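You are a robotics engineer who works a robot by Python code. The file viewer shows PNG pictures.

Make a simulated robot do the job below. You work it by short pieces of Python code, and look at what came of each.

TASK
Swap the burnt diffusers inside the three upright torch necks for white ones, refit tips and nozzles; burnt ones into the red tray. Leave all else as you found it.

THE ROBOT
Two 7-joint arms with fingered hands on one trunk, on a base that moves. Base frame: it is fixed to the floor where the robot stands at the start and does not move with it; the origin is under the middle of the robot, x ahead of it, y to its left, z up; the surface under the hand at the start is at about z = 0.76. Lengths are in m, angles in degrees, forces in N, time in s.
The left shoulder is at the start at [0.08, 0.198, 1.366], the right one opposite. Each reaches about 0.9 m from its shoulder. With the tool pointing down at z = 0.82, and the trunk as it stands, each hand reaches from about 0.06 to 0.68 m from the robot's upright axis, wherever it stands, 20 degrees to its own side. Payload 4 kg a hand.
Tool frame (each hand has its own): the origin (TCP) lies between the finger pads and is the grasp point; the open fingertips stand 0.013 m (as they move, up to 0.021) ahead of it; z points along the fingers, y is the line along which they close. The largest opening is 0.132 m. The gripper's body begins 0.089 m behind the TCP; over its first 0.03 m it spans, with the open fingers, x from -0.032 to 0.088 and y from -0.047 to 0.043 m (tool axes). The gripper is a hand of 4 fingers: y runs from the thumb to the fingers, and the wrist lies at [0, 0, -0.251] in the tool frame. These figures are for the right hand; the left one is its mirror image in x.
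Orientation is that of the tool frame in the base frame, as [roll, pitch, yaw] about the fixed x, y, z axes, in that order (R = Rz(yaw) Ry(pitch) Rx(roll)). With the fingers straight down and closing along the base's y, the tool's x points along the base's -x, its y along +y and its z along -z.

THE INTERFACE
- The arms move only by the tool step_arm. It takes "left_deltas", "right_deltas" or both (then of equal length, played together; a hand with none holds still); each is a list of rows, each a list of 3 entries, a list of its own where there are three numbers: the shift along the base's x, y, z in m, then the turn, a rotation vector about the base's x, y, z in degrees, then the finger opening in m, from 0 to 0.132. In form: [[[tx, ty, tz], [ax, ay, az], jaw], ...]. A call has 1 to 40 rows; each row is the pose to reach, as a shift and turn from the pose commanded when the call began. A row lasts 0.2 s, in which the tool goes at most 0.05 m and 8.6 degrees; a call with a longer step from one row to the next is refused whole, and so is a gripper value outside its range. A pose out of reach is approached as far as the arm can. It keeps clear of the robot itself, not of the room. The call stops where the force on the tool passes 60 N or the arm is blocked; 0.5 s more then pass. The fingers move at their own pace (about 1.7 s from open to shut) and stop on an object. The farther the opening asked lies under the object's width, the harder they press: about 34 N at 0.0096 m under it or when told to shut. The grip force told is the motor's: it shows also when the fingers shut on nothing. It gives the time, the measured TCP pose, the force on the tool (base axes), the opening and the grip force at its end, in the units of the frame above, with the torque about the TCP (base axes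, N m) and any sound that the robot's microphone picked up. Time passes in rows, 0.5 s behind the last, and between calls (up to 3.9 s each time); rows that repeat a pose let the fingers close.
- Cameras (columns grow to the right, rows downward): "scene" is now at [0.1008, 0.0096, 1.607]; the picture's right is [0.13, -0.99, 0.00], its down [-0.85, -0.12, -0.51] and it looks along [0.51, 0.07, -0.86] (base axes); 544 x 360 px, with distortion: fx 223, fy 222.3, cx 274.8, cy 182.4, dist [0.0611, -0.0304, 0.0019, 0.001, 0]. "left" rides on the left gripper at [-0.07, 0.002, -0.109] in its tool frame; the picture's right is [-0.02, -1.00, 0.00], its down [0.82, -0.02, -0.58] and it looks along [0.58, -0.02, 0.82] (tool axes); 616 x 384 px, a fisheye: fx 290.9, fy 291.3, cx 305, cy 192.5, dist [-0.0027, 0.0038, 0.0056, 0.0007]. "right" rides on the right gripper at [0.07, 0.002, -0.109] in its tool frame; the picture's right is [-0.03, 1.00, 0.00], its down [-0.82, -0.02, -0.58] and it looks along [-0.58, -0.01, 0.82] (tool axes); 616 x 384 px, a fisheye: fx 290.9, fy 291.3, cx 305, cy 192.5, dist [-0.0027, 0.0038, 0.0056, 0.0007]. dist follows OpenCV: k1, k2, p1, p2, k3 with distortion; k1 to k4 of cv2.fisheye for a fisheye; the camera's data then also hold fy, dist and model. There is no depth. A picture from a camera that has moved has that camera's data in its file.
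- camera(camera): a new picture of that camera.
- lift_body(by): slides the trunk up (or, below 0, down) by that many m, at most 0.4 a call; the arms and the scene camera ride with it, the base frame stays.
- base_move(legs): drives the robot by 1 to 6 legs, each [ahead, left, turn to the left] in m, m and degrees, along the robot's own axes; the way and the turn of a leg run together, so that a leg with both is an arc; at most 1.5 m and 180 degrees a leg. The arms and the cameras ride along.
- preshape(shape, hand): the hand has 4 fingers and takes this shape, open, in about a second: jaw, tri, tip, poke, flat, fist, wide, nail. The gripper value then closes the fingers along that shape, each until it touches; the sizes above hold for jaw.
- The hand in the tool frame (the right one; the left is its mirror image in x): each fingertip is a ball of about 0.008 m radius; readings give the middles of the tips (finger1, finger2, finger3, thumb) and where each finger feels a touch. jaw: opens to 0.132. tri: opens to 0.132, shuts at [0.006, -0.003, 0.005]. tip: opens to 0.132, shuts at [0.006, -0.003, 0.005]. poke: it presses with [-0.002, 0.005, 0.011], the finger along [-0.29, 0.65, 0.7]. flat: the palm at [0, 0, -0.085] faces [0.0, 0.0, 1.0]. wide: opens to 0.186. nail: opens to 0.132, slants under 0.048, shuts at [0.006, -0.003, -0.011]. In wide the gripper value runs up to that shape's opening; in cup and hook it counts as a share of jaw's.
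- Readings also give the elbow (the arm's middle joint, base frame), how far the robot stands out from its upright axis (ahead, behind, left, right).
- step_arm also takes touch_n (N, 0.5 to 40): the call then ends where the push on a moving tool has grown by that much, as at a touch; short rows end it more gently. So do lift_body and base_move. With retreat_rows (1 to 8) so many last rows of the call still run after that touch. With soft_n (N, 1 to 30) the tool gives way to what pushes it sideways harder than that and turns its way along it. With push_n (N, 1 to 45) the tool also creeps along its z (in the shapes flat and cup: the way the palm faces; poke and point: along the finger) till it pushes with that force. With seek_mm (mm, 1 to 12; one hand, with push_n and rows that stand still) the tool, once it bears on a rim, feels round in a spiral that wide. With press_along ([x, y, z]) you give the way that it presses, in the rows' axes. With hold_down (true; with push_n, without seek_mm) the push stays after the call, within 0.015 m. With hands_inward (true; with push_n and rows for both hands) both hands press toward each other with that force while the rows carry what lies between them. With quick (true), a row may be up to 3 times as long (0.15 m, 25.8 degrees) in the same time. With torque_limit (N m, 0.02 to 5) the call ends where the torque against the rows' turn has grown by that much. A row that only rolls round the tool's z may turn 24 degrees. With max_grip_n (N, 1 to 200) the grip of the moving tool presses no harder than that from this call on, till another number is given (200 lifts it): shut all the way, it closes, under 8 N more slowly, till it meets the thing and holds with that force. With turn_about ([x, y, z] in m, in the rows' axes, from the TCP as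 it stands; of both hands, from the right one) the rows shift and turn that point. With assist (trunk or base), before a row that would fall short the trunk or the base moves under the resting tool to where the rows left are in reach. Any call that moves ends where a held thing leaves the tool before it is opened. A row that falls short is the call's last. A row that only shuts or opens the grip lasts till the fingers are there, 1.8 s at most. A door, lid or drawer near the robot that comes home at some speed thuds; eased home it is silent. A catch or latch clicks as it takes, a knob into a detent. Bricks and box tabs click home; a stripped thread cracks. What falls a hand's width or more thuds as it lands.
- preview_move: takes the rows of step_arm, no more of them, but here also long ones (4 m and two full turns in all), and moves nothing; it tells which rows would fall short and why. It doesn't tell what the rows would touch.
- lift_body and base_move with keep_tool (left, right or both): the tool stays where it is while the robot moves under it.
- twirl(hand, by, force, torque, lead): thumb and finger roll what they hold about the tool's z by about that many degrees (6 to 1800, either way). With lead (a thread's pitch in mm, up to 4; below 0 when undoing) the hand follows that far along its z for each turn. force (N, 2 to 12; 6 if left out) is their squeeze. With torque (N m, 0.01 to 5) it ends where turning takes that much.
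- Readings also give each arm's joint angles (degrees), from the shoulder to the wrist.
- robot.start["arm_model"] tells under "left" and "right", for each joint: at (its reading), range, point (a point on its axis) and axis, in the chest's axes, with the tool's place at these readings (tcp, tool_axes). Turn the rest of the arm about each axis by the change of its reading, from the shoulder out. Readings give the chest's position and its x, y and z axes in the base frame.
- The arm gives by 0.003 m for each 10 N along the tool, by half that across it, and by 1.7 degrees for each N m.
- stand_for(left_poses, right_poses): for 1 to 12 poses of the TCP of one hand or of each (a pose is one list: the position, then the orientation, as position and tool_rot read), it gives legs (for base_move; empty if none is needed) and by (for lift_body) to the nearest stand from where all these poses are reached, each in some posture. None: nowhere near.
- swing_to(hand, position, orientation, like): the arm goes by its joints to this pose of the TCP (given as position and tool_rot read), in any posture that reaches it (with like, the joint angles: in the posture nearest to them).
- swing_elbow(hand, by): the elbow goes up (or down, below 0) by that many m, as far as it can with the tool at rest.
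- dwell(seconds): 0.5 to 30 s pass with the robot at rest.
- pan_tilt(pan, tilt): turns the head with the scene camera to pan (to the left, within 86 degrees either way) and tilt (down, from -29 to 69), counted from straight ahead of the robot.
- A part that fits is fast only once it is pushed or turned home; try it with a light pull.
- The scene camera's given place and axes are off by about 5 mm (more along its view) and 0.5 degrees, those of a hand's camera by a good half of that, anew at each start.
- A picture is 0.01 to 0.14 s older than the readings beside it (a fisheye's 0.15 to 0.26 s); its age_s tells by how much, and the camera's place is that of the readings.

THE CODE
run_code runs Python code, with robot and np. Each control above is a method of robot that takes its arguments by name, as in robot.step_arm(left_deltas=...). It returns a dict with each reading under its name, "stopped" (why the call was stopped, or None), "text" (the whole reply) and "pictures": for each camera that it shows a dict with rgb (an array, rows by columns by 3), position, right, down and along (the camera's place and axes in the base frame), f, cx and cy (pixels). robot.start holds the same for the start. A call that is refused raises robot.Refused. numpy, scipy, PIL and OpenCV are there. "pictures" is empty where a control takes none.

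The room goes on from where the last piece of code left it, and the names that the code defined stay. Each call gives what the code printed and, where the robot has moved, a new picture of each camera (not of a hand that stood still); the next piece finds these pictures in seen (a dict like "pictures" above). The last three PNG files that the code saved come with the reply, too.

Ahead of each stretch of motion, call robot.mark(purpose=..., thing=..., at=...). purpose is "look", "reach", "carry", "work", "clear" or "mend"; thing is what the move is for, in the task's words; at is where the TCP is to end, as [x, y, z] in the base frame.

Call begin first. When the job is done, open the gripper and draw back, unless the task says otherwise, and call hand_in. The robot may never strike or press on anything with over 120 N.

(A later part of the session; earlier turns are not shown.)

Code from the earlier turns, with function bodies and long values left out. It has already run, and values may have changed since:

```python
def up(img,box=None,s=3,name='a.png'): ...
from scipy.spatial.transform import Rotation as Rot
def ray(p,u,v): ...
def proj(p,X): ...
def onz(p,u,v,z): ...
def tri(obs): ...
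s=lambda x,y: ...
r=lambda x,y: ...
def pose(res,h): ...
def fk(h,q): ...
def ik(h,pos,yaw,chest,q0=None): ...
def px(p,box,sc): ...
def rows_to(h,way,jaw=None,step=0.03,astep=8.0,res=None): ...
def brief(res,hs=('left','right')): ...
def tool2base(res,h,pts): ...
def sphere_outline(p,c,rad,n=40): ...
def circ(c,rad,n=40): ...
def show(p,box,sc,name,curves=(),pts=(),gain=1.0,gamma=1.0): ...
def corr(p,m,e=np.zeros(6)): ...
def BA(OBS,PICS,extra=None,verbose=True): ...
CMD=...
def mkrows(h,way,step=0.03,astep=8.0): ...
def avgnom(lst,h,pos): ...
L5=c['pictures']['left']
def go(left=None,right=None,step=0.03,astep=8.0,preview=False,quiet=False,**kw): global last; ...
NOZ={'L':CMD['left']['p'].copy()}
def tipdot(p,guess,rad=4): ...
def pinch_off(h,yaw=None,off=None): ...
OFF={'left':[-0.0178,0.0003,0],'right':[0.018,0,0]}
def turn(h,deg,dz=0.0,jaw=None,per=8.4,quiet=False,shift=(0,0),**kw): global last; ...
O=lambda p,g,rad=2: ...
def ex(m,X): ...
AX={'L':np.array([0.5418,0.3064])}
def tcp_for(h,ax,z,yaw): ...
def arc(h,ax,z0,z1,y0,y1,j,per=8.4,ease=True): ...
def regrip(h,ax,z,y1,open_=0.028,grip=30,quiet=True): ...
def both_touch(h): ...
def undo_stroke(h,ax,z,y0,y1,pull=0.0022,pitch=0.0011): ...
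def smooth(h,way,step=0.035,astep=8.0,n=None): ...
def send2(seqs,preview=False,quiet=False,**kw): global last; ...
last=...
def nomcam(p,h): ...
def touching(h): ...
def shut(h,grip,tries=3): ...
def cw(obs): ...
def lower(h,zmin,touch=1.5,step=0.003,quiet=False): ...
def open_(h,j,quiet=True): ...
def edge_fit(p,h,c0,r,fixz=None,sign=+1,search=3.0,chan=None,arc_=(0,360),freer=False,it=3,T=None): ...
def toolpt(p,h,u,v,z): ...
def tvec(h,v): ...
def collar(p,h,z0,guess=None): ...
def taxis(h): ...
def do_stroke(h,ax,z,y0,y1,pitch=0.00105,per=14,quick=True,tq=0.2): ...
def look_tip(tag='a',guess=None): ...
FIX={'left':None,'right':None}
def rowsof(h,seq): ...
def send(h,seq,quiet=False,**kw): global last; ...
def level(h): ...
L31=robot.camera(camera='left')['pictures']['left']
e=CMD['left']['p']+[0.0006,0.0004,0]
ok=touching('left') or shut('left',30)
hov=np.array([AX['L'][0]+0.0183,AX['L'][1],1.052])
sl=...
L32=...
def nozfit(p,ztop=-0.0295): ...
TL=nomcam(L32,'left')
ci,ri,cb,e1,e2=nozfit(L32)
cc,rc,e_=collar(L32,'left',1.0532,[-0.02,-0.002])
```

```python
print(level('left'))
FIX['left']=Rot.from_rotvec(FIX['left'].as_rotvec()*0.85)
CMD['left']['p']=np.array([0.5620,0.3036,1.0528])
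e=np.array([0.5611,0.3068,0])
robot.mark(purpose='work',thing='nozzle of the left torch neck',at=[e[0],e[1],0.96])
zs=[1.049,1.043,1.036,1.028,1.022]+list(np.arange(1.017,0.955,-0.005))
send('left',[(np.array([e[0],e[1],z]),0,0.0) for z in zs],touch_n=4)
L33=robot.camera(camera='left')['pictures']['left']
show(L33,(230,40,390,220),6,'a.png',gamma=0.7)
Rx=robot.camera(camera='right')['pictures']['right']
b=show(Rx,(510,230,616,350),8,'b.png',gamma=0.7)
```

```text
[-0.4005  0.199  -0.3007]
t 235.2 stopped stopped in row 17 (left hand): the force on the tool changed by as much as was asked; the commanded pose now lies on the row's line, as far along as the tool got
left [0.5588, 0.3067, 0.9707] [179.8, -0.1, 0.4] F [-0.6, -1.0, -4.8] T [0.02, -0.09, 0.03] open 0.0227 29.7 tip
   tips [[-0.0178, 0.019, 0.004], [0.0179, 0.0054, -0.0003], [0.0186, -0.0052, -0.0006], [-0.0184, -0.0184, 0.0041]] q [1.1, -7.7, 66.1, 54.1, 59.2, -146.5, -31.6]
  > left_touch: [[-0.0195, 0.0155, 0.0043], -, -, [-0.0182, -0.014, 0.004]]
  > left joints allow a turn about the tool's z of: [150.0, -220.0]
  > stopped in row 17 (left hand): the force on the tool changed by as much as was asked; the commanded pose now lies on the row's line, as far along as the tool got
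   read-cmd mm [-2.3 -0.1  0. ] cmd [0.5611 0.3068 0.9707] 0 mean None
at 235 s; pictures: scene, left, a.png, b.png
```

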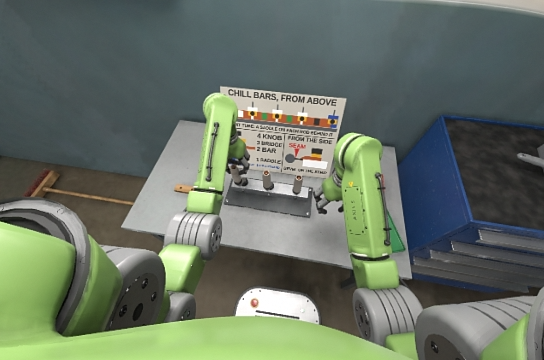

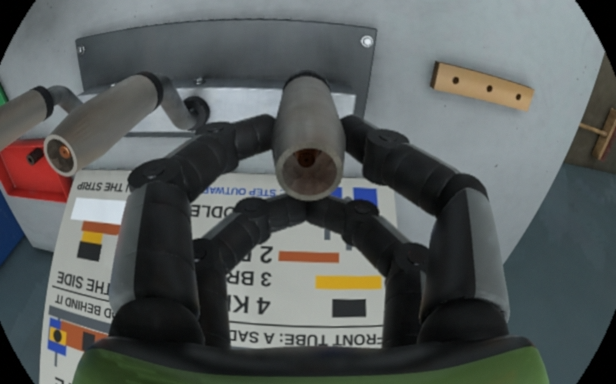

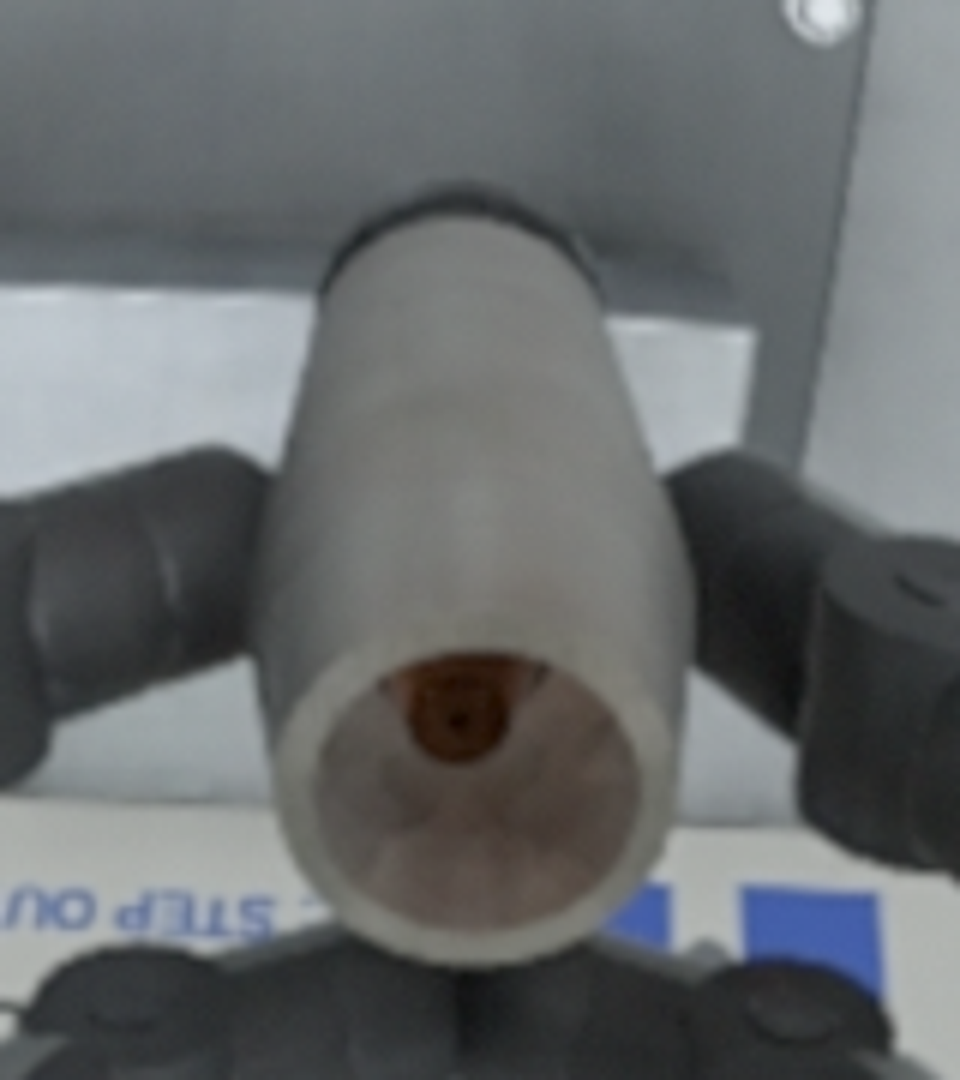

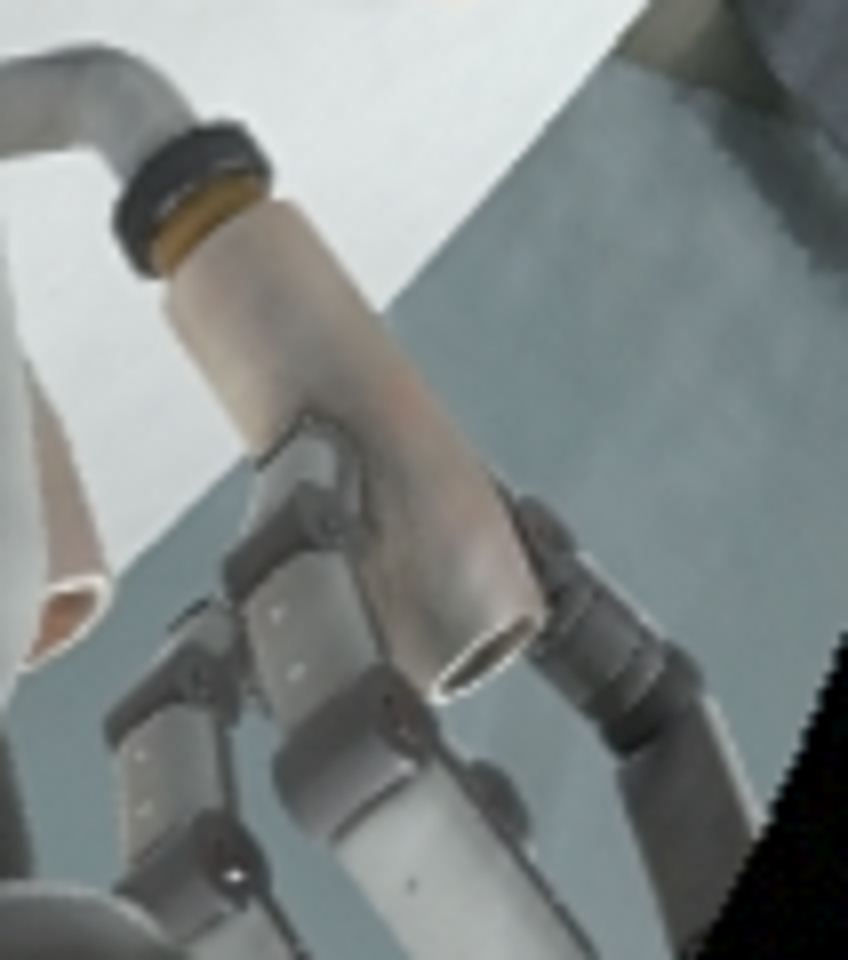

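```python
e=CMD['left']['p'].copy()
send('left',[(np.array([e[0],e[1],z]),0,0.0) for z in np.arange(0.968,0.951,-0.002)],touch_n=24)
L34=robot.camera(camera='left')['pictures']['left']
show(L34,(230,40,390,220),6,'a.png',gamma=0.7)
Rx=robot.camera(camera='right')['pictures']['right']
b=show(Rx,(510,230,616,350),8,'b.png',gamma=0.7)
```

```text
t 237.4 stopped None
left [0.5614, 0.3069, 0.9598] [179.9, -0.2, 0.3] F [-1.4, -1.5, 14.2] T [0.0, 0.23, -0.02] open 0.0234 30.6 tip
   tips [[-0.0181, 0.0185, 0.0033], [0.0179, 0.0054, -0.0003], [0.0186, -0.0052, -0.0006], [-0.0184, -0.0184, 0.0041]] q [1.2, -6.3, 62.9, 54.5, 57.1, -143.8, -34.0]
  > left_touch: [[-0.0196, 0.015, 0.0029], -, -, [-0.0168, -0.0144, 0.0044]]
  > left joints allow a turn about the tool's z of: [150.0, -220.0]
  > heard: snap
   read-cmd mm [0.3 0.1 7.8] cmd [0.5611 0.3068 0.952 ] 0 mean None
at 237 s; pictures: scene, left, a.png, b.png
```

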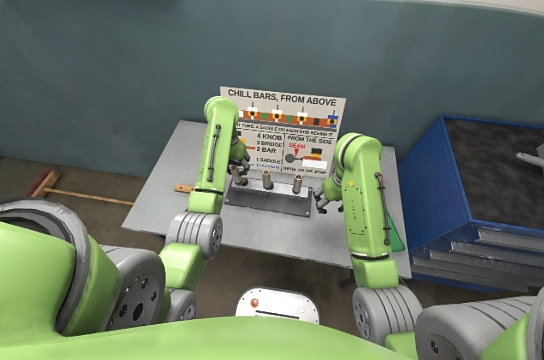

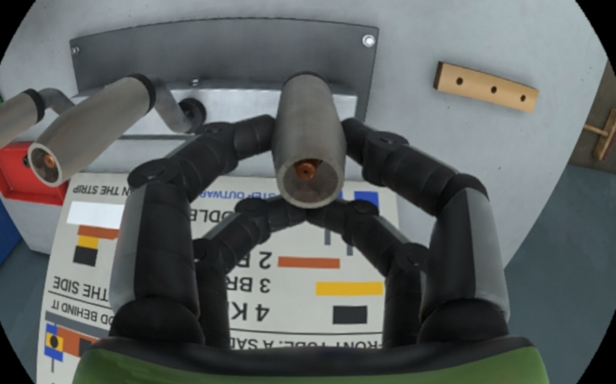

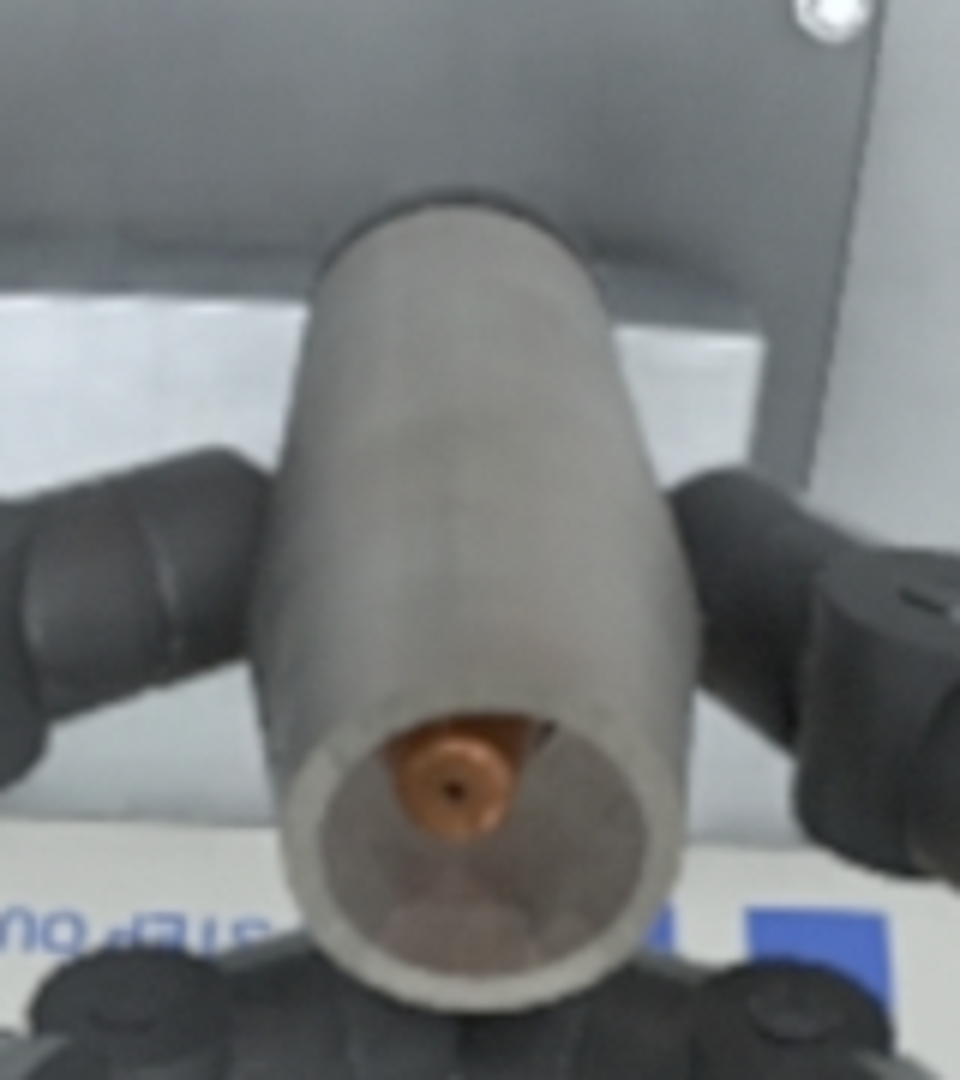

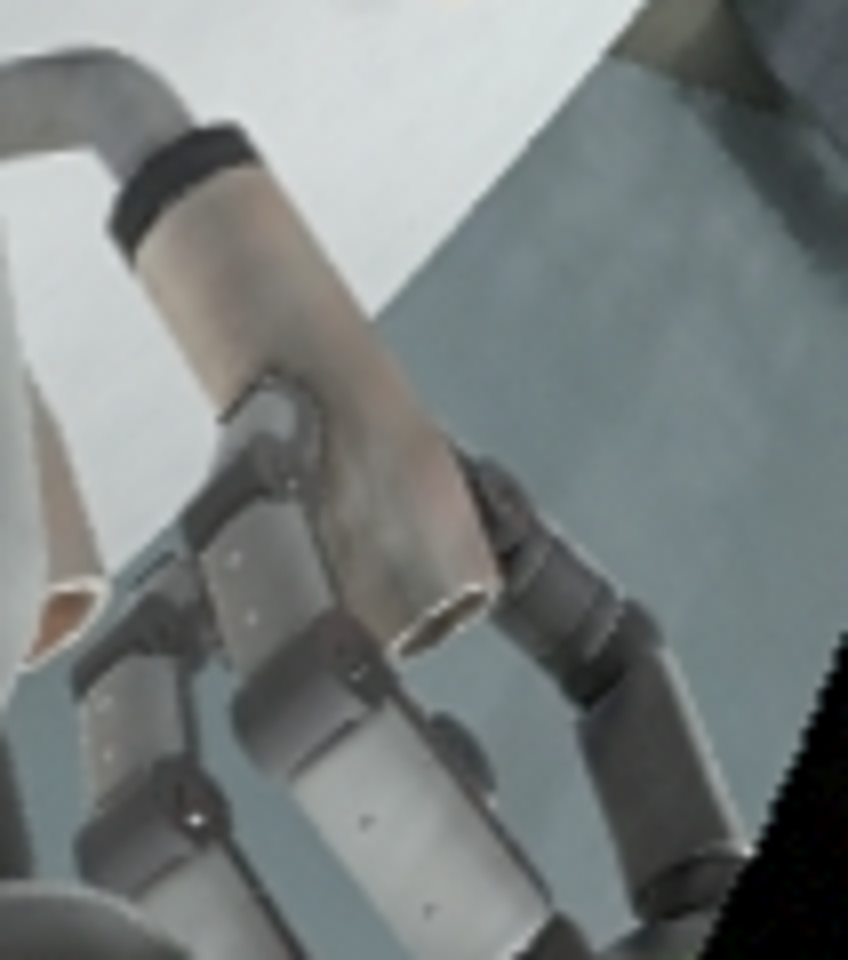

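```python
e=CMD['left']['p'].copy()
send('left',[(np.array([e[0],e[1],z]),0,0.0) for z in (0.956,0.960,0.9625,0.9625)])
held=last['left_ft_force'][2]<-1.8 and last['left_position'][2]<0.9635 and 'pop' not in last['text']
print('held',held)
Rx=robot.camera(camera='right')['pictures']['right']
b=show(Rx,(510,230,616,350),8,'b.png',gamma=0.7)
```

```text
t 238.3 stopped None
left [0.5613, 0.3072, 0.9611] [179.8, -0.1, 0.4] F [1.6, -1.5, -4.8] T [-0.05, -0.06, 0.07] open 0.023 30.3 tip
   tips [[-0.0181, 0.0193, 0.0035], [0.0179, 0.0054, -0.0003], [0.0186, -0.0052, -0.0006], [-0.0184, -0.0184, 0.0041]] q [1.2, -7.3, 64.2, 54.5, 57.7, -144.5, -33.3]
  > left_touch: [[-0.0188, 0.0149, 0.0038], -, -, [-0.0172, -0.0135, 0.0044]]
  > left joints allow a turn about the tool's z of: [150.0, -220.0]
   read-cmd mm [ 0.2  0.4 -1.4] cmd [0.5611 0.3068 0.9625] 0 mean None
held True
at 238 s; pictures: scene, b.png
```

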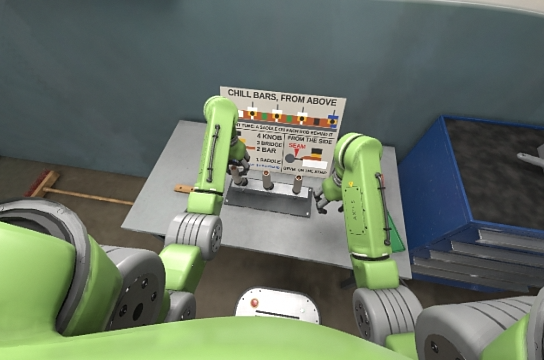

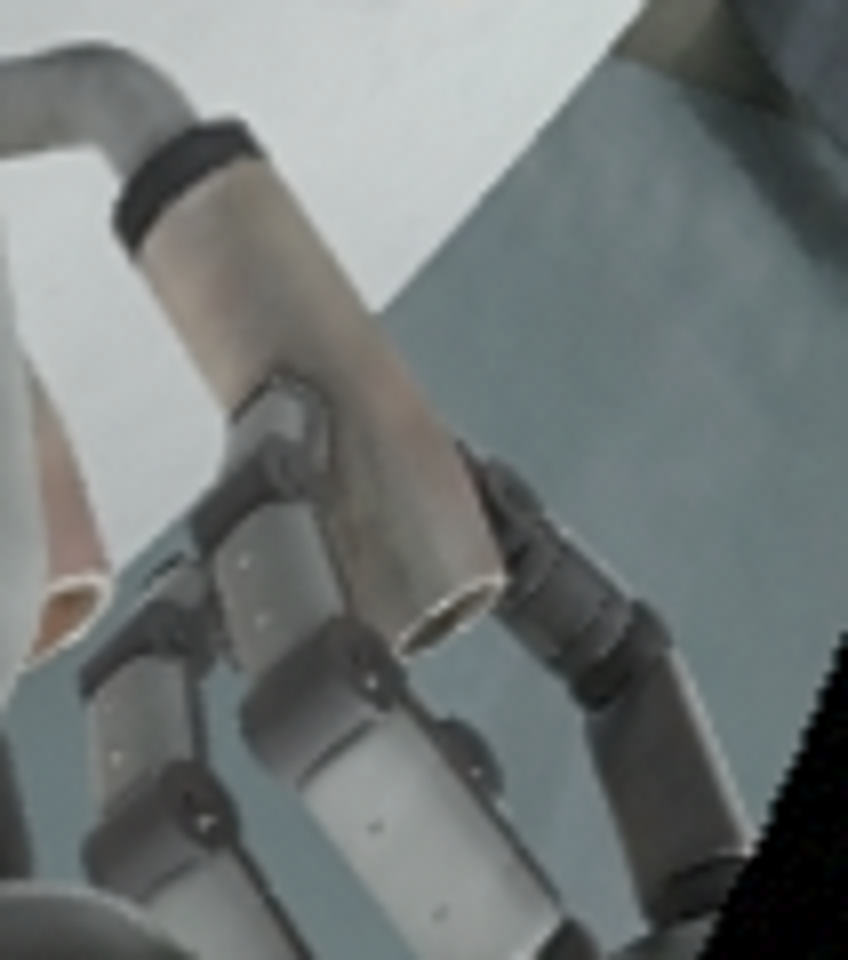

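```python
AX['M']=np.array([0.5379,0.1969]);AX['R']=np.array([0.5340,0.0875])
OFF['left']=[-0.0183,0.0002,0]
robot.mark(purpose='clear',thing='nozzle of the left torch neck',at=[0.561,0.307,1.015])
p=CMD['left']['p'].copy();p[2]=0.961
send('left',[(p,0,0.0),(p,0,0.045)],quiet=True)
if last['left_opening']<0.038: open_('left',0.045)
print(last['left_opening'],last['left_fingertips'])
g=tcp_for('left',AX['M'],0.96,0)
sl=smooth('left',[(p+[0,0,0.046],None,None),([0.56,0.28,1.018],None,None),([g[0],g[1]+0.02,1.018],None,None),([g[0],g[1],1.005],None,None),(g,None,0.042)],step=0.024)
if send2({'left':sl},preview=True):
    robot.mark(purpose='reach',thing='nozzle of the middle torch neck',at=g.tolist())
    send2({'left':sl+[sl[-1]]})
    L35=robot.camera(camera='left')['pictures']['left'];TL=nomcam(L35,'left')
    ci,ri,cb,e1,e2=nozfit(L35);print('mouth',ci,ri,'bottom',cb,e1,e2,'collar',collar(L35,'left',last['left_position'][2]))
    show(L35,(230,40,390,220),6,'a.png',[proj(TL,circ(ci,ri))],gamma=0.7)
    show(L35,(440,60,616,210),6,'b.png',gamma=0.7)
```

```text
0.0441 [[-0.0175, 0.0311, 0.0059], [0.0183, 0.0293, 0.0055], [0.0184, -0.0293, 0.0051], [-0.0184, -0.0307, 0.0059]]
12 rows: ['every row is in reach']
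t 242.6 stopped None
left [0.5538, 0.1983, 0.9599] [179.9, 0.0, 0.3] F [-1.0, -0.2, -0.5] T [0.0, 0.02, 0.02] open 0.0423 0.0 tip
   tips [[-0.0181, 0.0296, 0.0057], [0.0183, 0.0293, 0.0055], [0.0174, -0.0294, 0.0064], [-0.0195, -0.0294, 0.0044]] q [-13.2, -8.7, 70.9, 45.1, 51.5, -136.5, -25.1]
  > left joints allow a turn about the tool's z of: [170.0, -200.0]
   read-cmd mm left [-2.4  1.2 -0.1]
   chest [0.044, 0.1027, 1.3677]
mouth [-0.0178 -0.001  -0.0295] 0.008527951863097223 bottom [-0.0165  0.0017  0.0505] 0.18029606412069527 0.053927397238843 collar (array([-0.0172,  0.0017,  0.0519]), np.float64(0.014493919756654624), 0.08952133338416476)
at 243 s; pictures: scene, left, a.png, b.png
```

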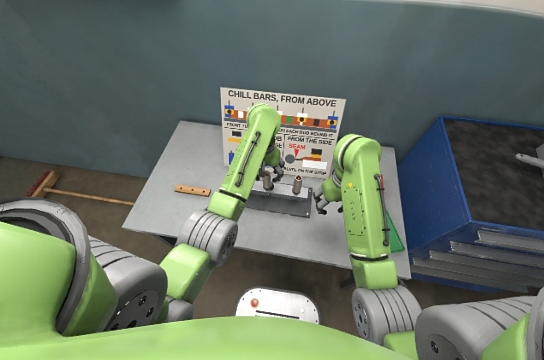

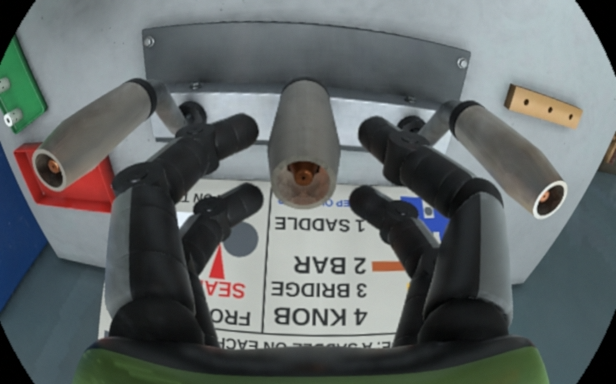

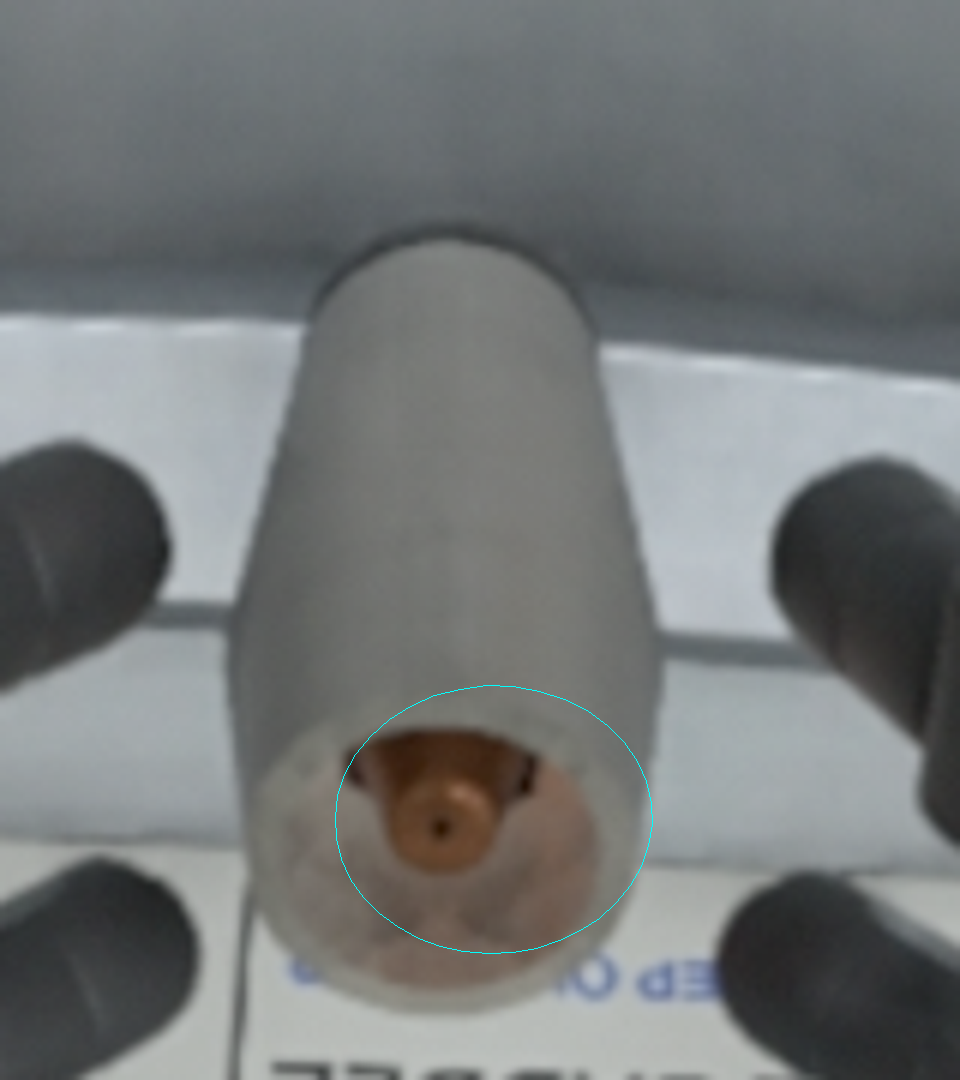

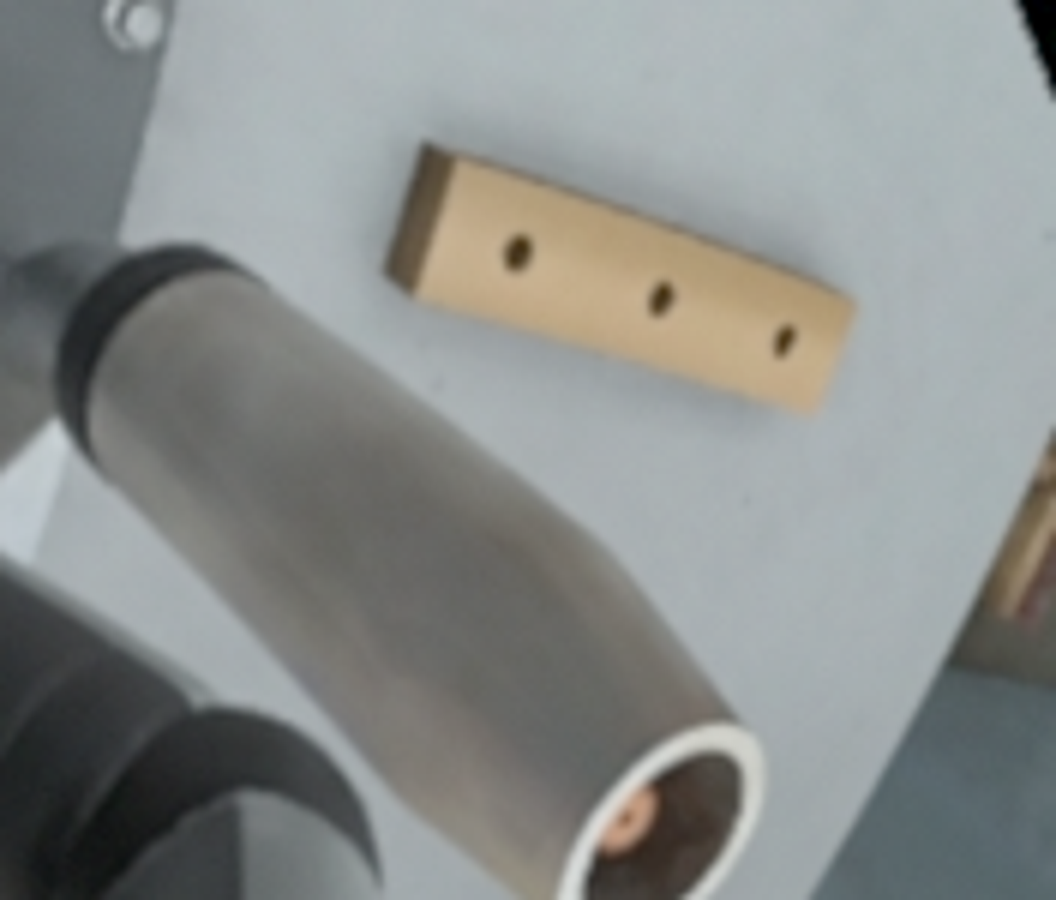

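```python
e=CMD['left']['p']+[0.0012,-0.0013,0.0005]
send('left',[(e,0,0.036),(e,0,0.0),(e,0,0.0)],max_grip_n=30,quiet=True)
ok=touching('left') or shut('left',30)
brief(last,('left',));print(np.array(last['left_position'])-e,last.get('left_mean force'))
L36=robot.camera(camera='left')['pictures']['left'];print(tipdot(L36,(307,172),4),collar(L36,'left',last['left_position'][2]))
if ok:
    robot.mark(purpose='work',thing='nozzle of the middle torch neck',at=[e[0],e[1],0.977])
    send('left',[(e+[0,0,0.003*i],0,0.0) for i in range(1,7)],touch_n=22)
    L37=robot.camera(camera='left')['pictures']['left']
    show(L37,(230,40,390,220),5,'a.png',gamma=0.7)
```

```text
t 245.4 stopped None
left [0.5548, 0.1967, 0.9605] [179.9, 0.0, 0.3] F [-2.9, -0.1, -0.4] T [-0.03, -0.03, 0.0] open 0.0162 30.4 tip
   tips [[-0.0181, 0.0205, 0.0043], [0.0182, 0.0036, 0.0046], [0.0179, -0.0054, 0.0033], [-0.0179, -0.0182, 0.0036]] q [-13.3, -8.4, 70.8, 44.9, 51.5, -136.4, -25.0]
  > left_touch: [[-0.0175, 0.0147, 0.0041], -, -, [-0.0172, -0.0145, 0.0044]]
  > left joints allow a turn about the tool's z of: [170.0, -200.0]
[-0.0026  0.0009  0.    ] [-1.78, 0.09, 0.17]
[306.9375 175.9375] (array([-0.0175,  0.0004,  0.0525]), np.float64(0.014769521215359557), 0.1108946452758745)
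t 247.1 stopped None
left [0.5562, 0.1961, 0.9771] [179.9, -0.1, 0.3] F [-0.8, -0.4, -1.0] T [0.02, 0.03, 0.03] open 0.016 13.8 tip
   tips [[-0.0181, 0.0205, 0.0043], [0.0182, 0.0036, 0.0046], [0.0176, -0.005, 0.0043], [-0.0179, -0.0182, 0.0036]] q [-13.3, -8.4, 73.8, 43.4, 53.5, -139.1, -23.0]
  > left_touch: [[-0.0172, 0.0143, 0.0041], -, -, [-0.0166, -0.0136, 0.0041]]
  > left joints allow a turn about the tool's z of: [170.0, -200.0]
  > heard: pop
   read-cmd mm [-1.2  0.3 -1.4] cmd [0.5574 0.1958 0.9785] 0 mean None
at 247 s; pictures: scene, left, a.png
```

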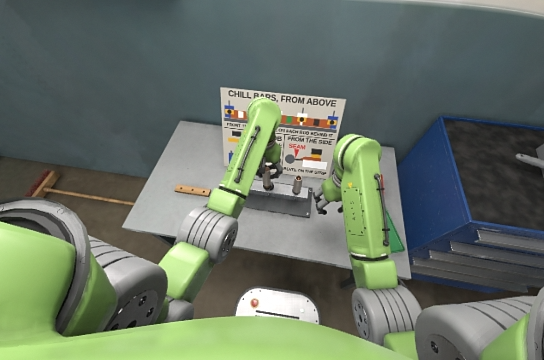

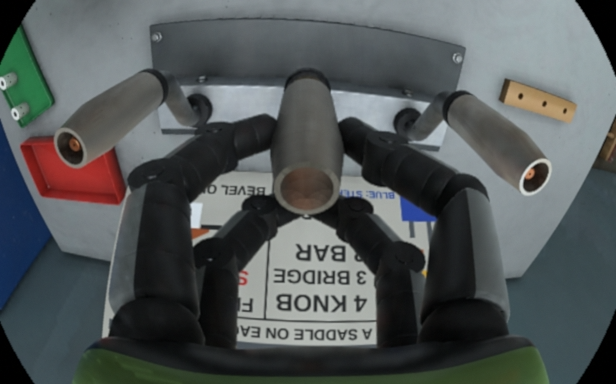

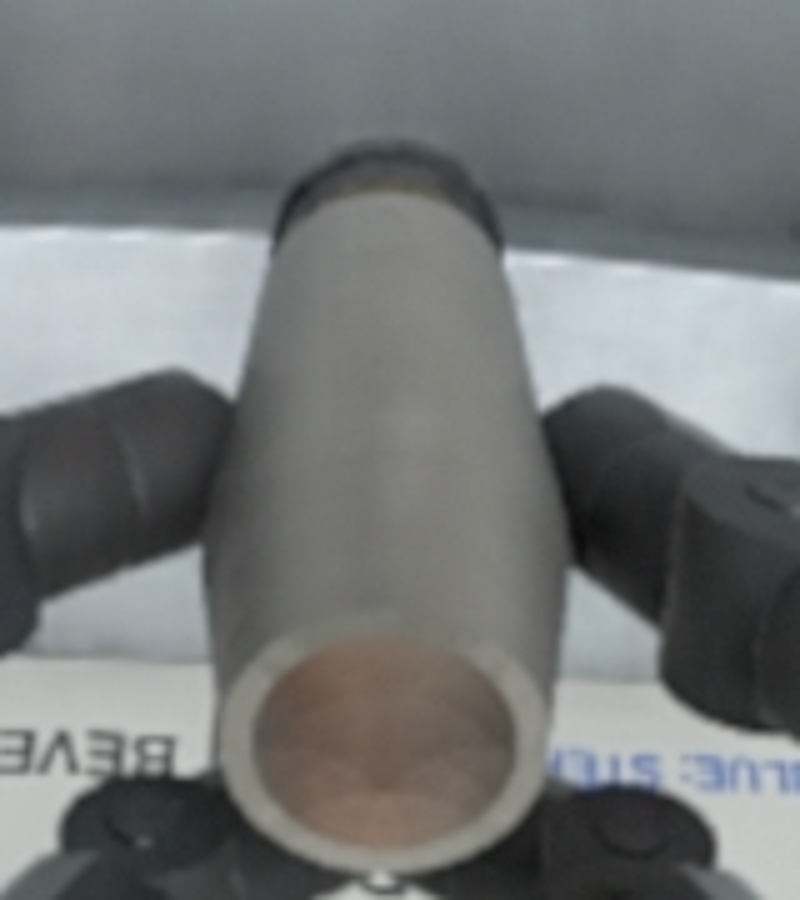

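```python
print(nozfit(L37))
p=CMD['left']['p'].copy();n=np.array([0.448,0.255,0.826])
up_=[(p+[-0.0005,0,dz],0,0.0) for dz in(0.006,0.018,0.034,0.05,0.066)]
keep=dict(CMD['left']);CMD['left'].update(p=up_[-1][0])
rest=smooth('left',[([p[0],p[1],1.055],None,None),([0.53,0.208,1.058],None,None),([0.485,0.23,1.035],None,None),([0.455,0.25,0.95],None,None),([n[0],n[1],0.87],None,None),(n,None,None)],step=0.028)
CMD['left'].update(keep)
sl=up_+rest
if send2({'left':sl},preview=True):
    robot.mark(purpose='carry',thing='nozzle of the middle torch neck',at=[n[0],n[1],0.808])
    send2({'left':sl})
    L38=robot.camera(camera='left')['pictures']['left']
    show(L38,(230,40,390,240),5,'a.png',gamma=0.7)
```

```text
(array([-0.0178,  0.0004, -0.0295]), np.float64(0.008201533081100696), array([-0.0178,  0.0003,  0.0505]), 0.33108929923842634, 0.21018640793599624)
19 rows: ['every row is in reach']
t 251.4 stopped None
left [0.4461, 0.2546, 0.8253] [179.9, -0.1, 0.3] F [-0.3, 0.2, -1.7] T [-0.02, -0.01, 0.02] open 0.0151 29.9 tip
   tips [[-0.018, 0.0195, 0.0041], [0.0182, 0.0036, 0.0046], [0.0176, -0.005, 0.0043], [-0.0179, -0.0182, 0.0036]] q [-7.7, -28.7, 52.1, 73.9, 40.8, -119.6, -41.3]
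  > left_touch: [[-0.0173, 0.0146, 0.0039], -, -, [-0.0168, -0.0131, 0.0037]]
  > left joints allow a turn about the tool's z of: [130.0, -220.0]
   read-cmd mm left [-1.9 -0.4 -0.7]
   chest [0.0424, 0.1021, 1.362]
at 251 s; pictures: scene, left, a.png
```

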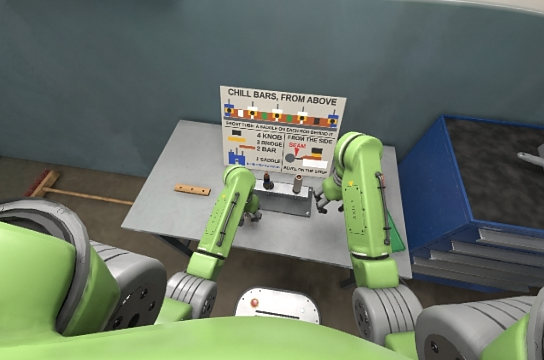

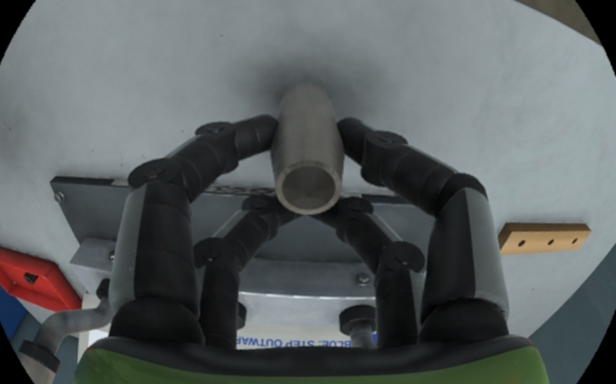

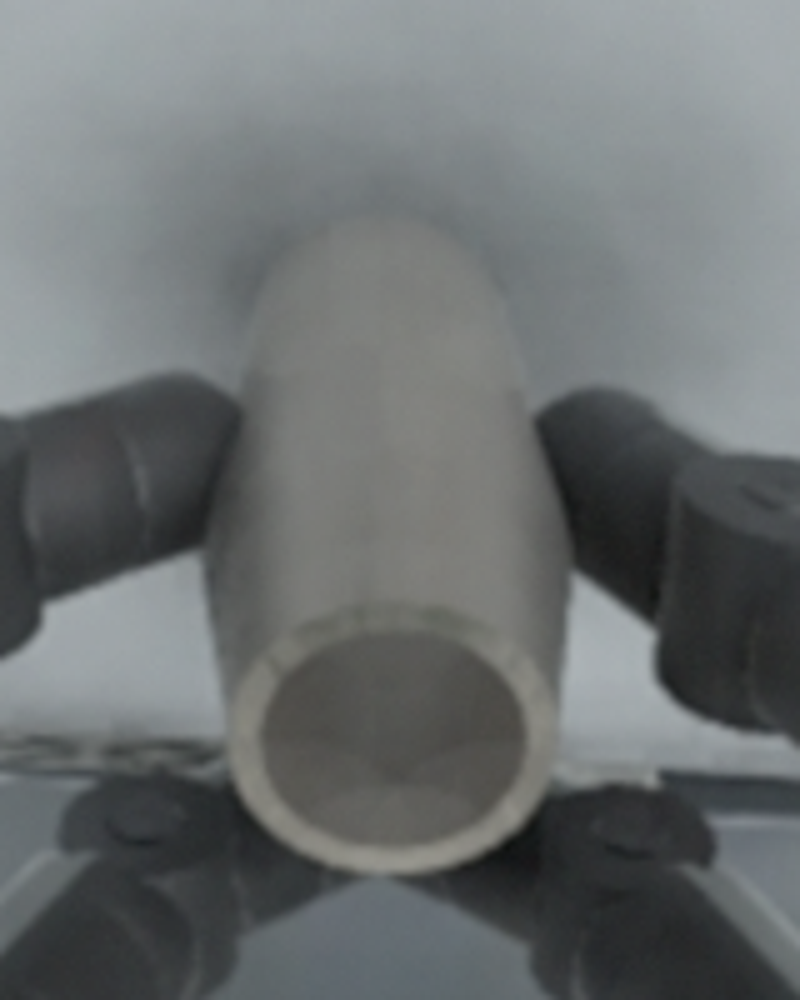

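```python
CMD['left']['p']+=np.array([-0.0020,0.0005,-0.0005]);AX['M']=np.array([0.5372,0.1963])
lower('left',0.802,touch=2.0,step=0.004)
if last['stopped'] and last['left_position'][2]<0.812:
    NOZ['M']=CMD['left']['p'].copy()+[0.003,0,0]
    robot.mark(purpose='clear',thing='nozzle of the middle torch neck',at=[0.446,0.255,0.87])
    open_('left',0.046)
    p=CMD['left']['p'].copy();g=tcp_for('left',AX['M'],1.006,0)
    sl=smooth('left',[(p+[0,0,0.06],None,None),([0.452,0.245,0.95],None,0.04),([0.485,0.222,1.012],None,0.034),([0.535,0.201,1.02],None,0.03),(g+[0,0,0.004],None,0.03),(g,None,0.03)],step=0.03)
    if last['left_opening']>0.038 and send2({'left':sl},preview=True):
        robot.mark(purpose='reach',thing='tip of the middle torch neck',at=g.tolist())
        send2({'left':sl+[sl[-1]]})
        L39=robot.camera(camera='left')['pictures']['left'];TL=nomcam(L39,'left')
        print(collar(L39,'left',last['left_position'][2]))
        l39=show(L39,(275,60,340,145),13,'a.png',gamma=0.7)
```

```text
t 253.2 stopped stopped in row 6 (left hand): the force on the tool changed by as much as was asked; the commanded pose now lies on the row's line, as far along as the tool got
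left [0.4454, 0.2551, 0.8086] [179.9, 0.0, 0.3] F [0.1, -0.9, -0.5] T [-0.01, -0.02, -0.01] open 0.0151 30.3 tip
   tips [[-0.018, 0.0195, 0.0041], [0.0182, 0.0036, 0.0046], [0.0176, -0.005, 0.0043], [-0.019, -0.0181, 0.0042]] q [-7.7, -27.7, 49.6, 72.9, 38.9, -116.1, -43.3]
  > left_touch: [[-0.0169, 0.0151, 0.0044], -, -, [-0.018, -0.0125, 0.004]]
  > left joints allow a turn about the tool's z of: [130.0, -220.0]
  > stopped in row 6 (left hand): the force on the tool changed by as much as was asked; the commanded pose now lies on the row's line, as far along as the tool got
   read-cmd mm [-0.6 -0.4  0. ] cmd [0.446  0.2555 0.8086] 0.0 mean None
13 rows: ['every row is in reach']
t 258.0 stopped None
left [0.5564, 0.1971, 1.0055] [179.9, -0.1, 0.3] F [-0.5, 0.2, -1.2] T [0.01, 0.01, 0.02] open 0.0285 0.1 tip
   tips [[-0.0177, 0.0227, 0.0051], [0.0178, 0.0236, 0.0062], [0.0183, -0.0223, 0.0048], [-0.0182, -0.0231, 0.0042]] q [-13.4, -7.4, 77.9, 42.3, 59.8, -147.4, -16.6]
  > left joints allow a turn about the tool's z of: [170.0, -200.0]
   read-cmd mm left [ 0.9  0.6 -0.5]
   chest [0.0438, 0.1029, 1.3621]
(array([-0.0191, -0.    ,  0.0975]), np.float64(0.014452983397539827), 0.1742884779917822)
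at 258 s; pictures: scene, left, a.png
```

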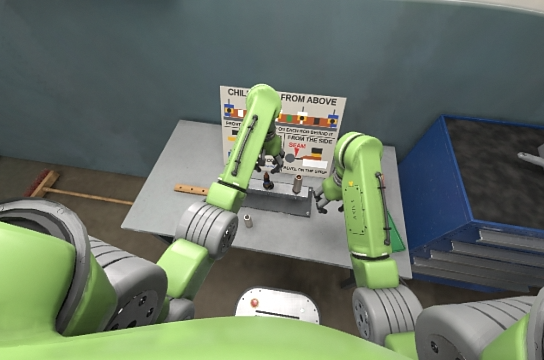

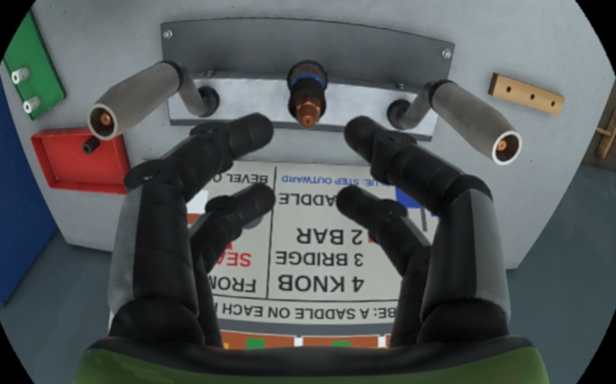

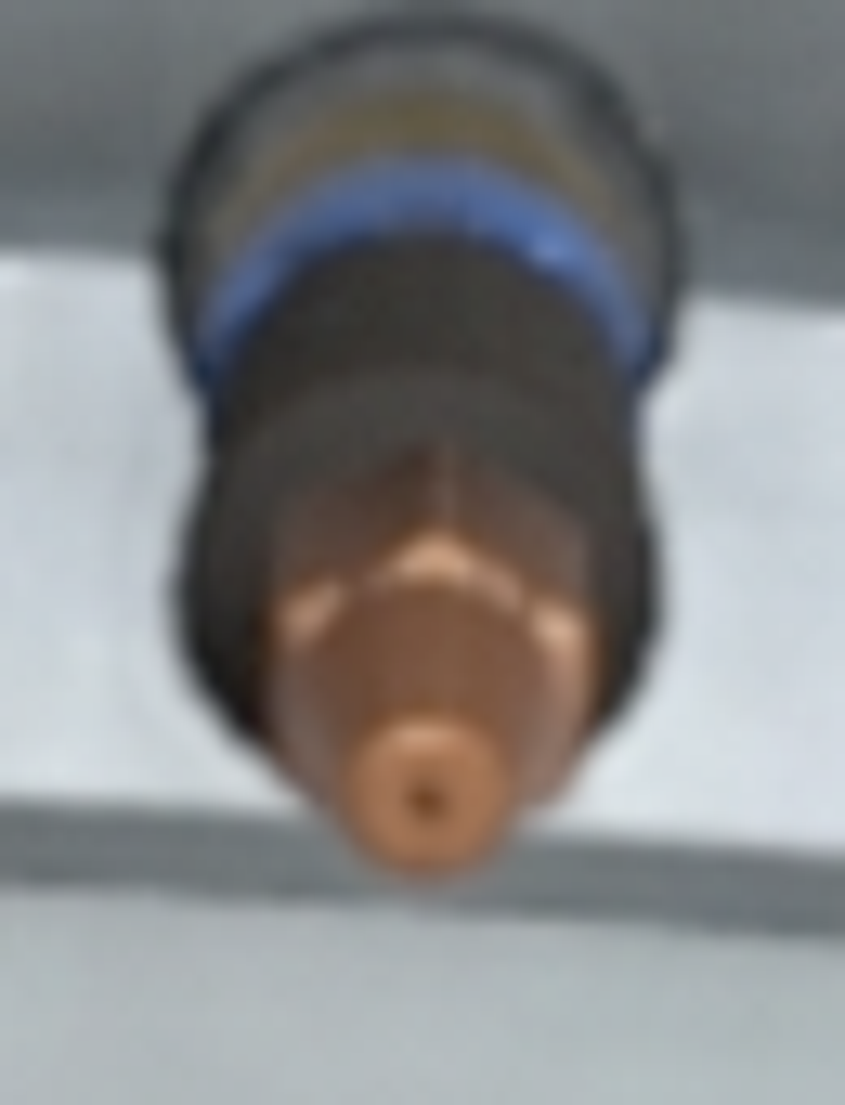

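```python
AX['M']=np.array([0.5368,0.1966]);A=AX['M']
robot.mark(purpose='reach',thing='tip of the middle torch neck',at=tcp_for('left',A,0.9778,-122).tolist())
seq=arc('left',A,1.004,0.9778,0,-122,0.03,per=17);seq[-1]=(seq[-1][0],-122,0.022)
send('left',seq,quick=True,quiet=True)
assert not last['stopped']
ok=shut('left',30)
print(np.array(last['left_position'])-CMD['left']['p'])
L40=look_tip('a')
```

```text
t 262.5 stopped None
left [0.5289, 0.1809, 0.9763] [179.7, -0.3, -121.7] F [0.4, 0.5, -0.6] T [0.04, 0.08, 0.0] open 0.0075 29.5 tip
   tips [[-0.0176, 0.0122, 0.0033], [0.0176, 0.0041, 0.0051], [0.0178, -0.0043, 0.0051], [-0.0172, -0.0111, 0.0032]] q [-16.1, -12.0, 72.0, 52.6, 60.8, -148.5, -135.1]
  > left_touch: [[-0.0178, 0.0081, 0.0064], -, -, [-0.0172, -0.0075, 0.0035]]
  > left joints allow a turn about the tool's z of: [50.0, -320.0]
   mean [-0.05, 0.11, 0.01]
[ 0.0016 -0.0001 -0.0015]
collar [-0.0176 -0.0001  0.0683] 0.0144 dot [308.3125 154.3125] tip top z if on axis 0.9898 torque about axis 0.001
at 263 s; pictures: scene, left, a.png
```

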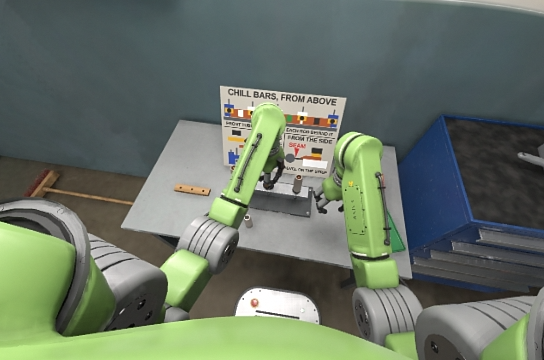

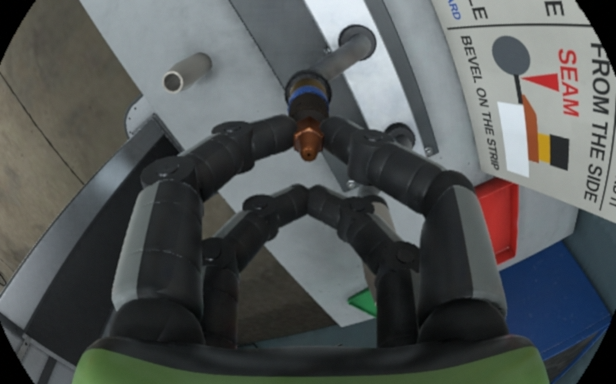

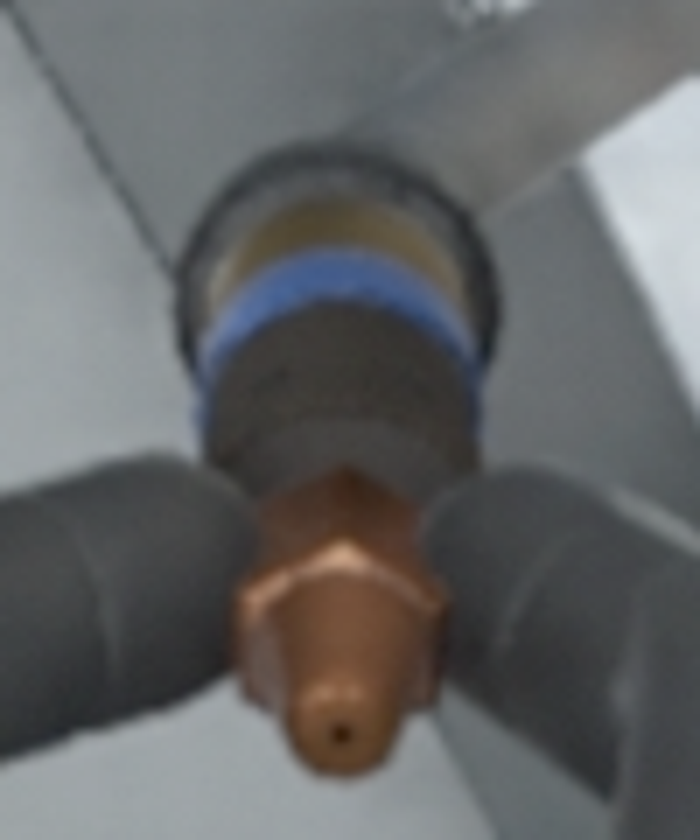

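```python
AX['M']=np.array([0.5366,0.1963]);A=AX['M'];OFF['left']=[-0.0180,0.0,0]
print(tcp_for('left',A,0.9778,-122)-CMD['left']['p'])
robot.mark(purpose='work',thing='tip of the middle torch neck',at=tcp_for('left',A,0.979,170).tolist())
send('left',arc('left',A,0.9780,0.9792,-122,170,0.0),torque_limit=0.5)
L41=look_tip('a');print(last['chest position'])
```

```text
[-0.0002  0.0001  0.    ]
t 270.4 stopped None
left [0.521, 0.199, 0.978] [179.8, -0.5, 170.5] F [3.8, -1.5, -0.5] T [0.02, 0.04, -0.06] open 0.0069 30.2 tip
   tips [[-0.0175, 0.0108, 0.003], [0.0176, 0.0041, 0.0051], [0.0178, -0.0043, 0.0051], [-0.0172, -0.0111, 0.0032]] q [-14.4, -22.6, 96.2, 30.6, 48.0, -131.8, 143.0]
  > left_touch: [[-0.018, 0.0067, 0.0043], -, -, [-0.0181, -0.0068, 0.0037]]
  > left joints allow a turn about the tool's z of: [340.0, -30.0]
   read-cmd mm [ 2.1 -0.4 -1.2] cmd [0.5189 0.1994 0.9792] 170.0 mean None
collar [-0.0166 -0.0002  0.07  ] 0.0145 dot [307.9375 154.9375] tip top z if on axis 0.9901 torque about axis -0.045
[0.0453, 0.1026, 1.3567]
at 270 s; pictures: scene, left, a.png
```

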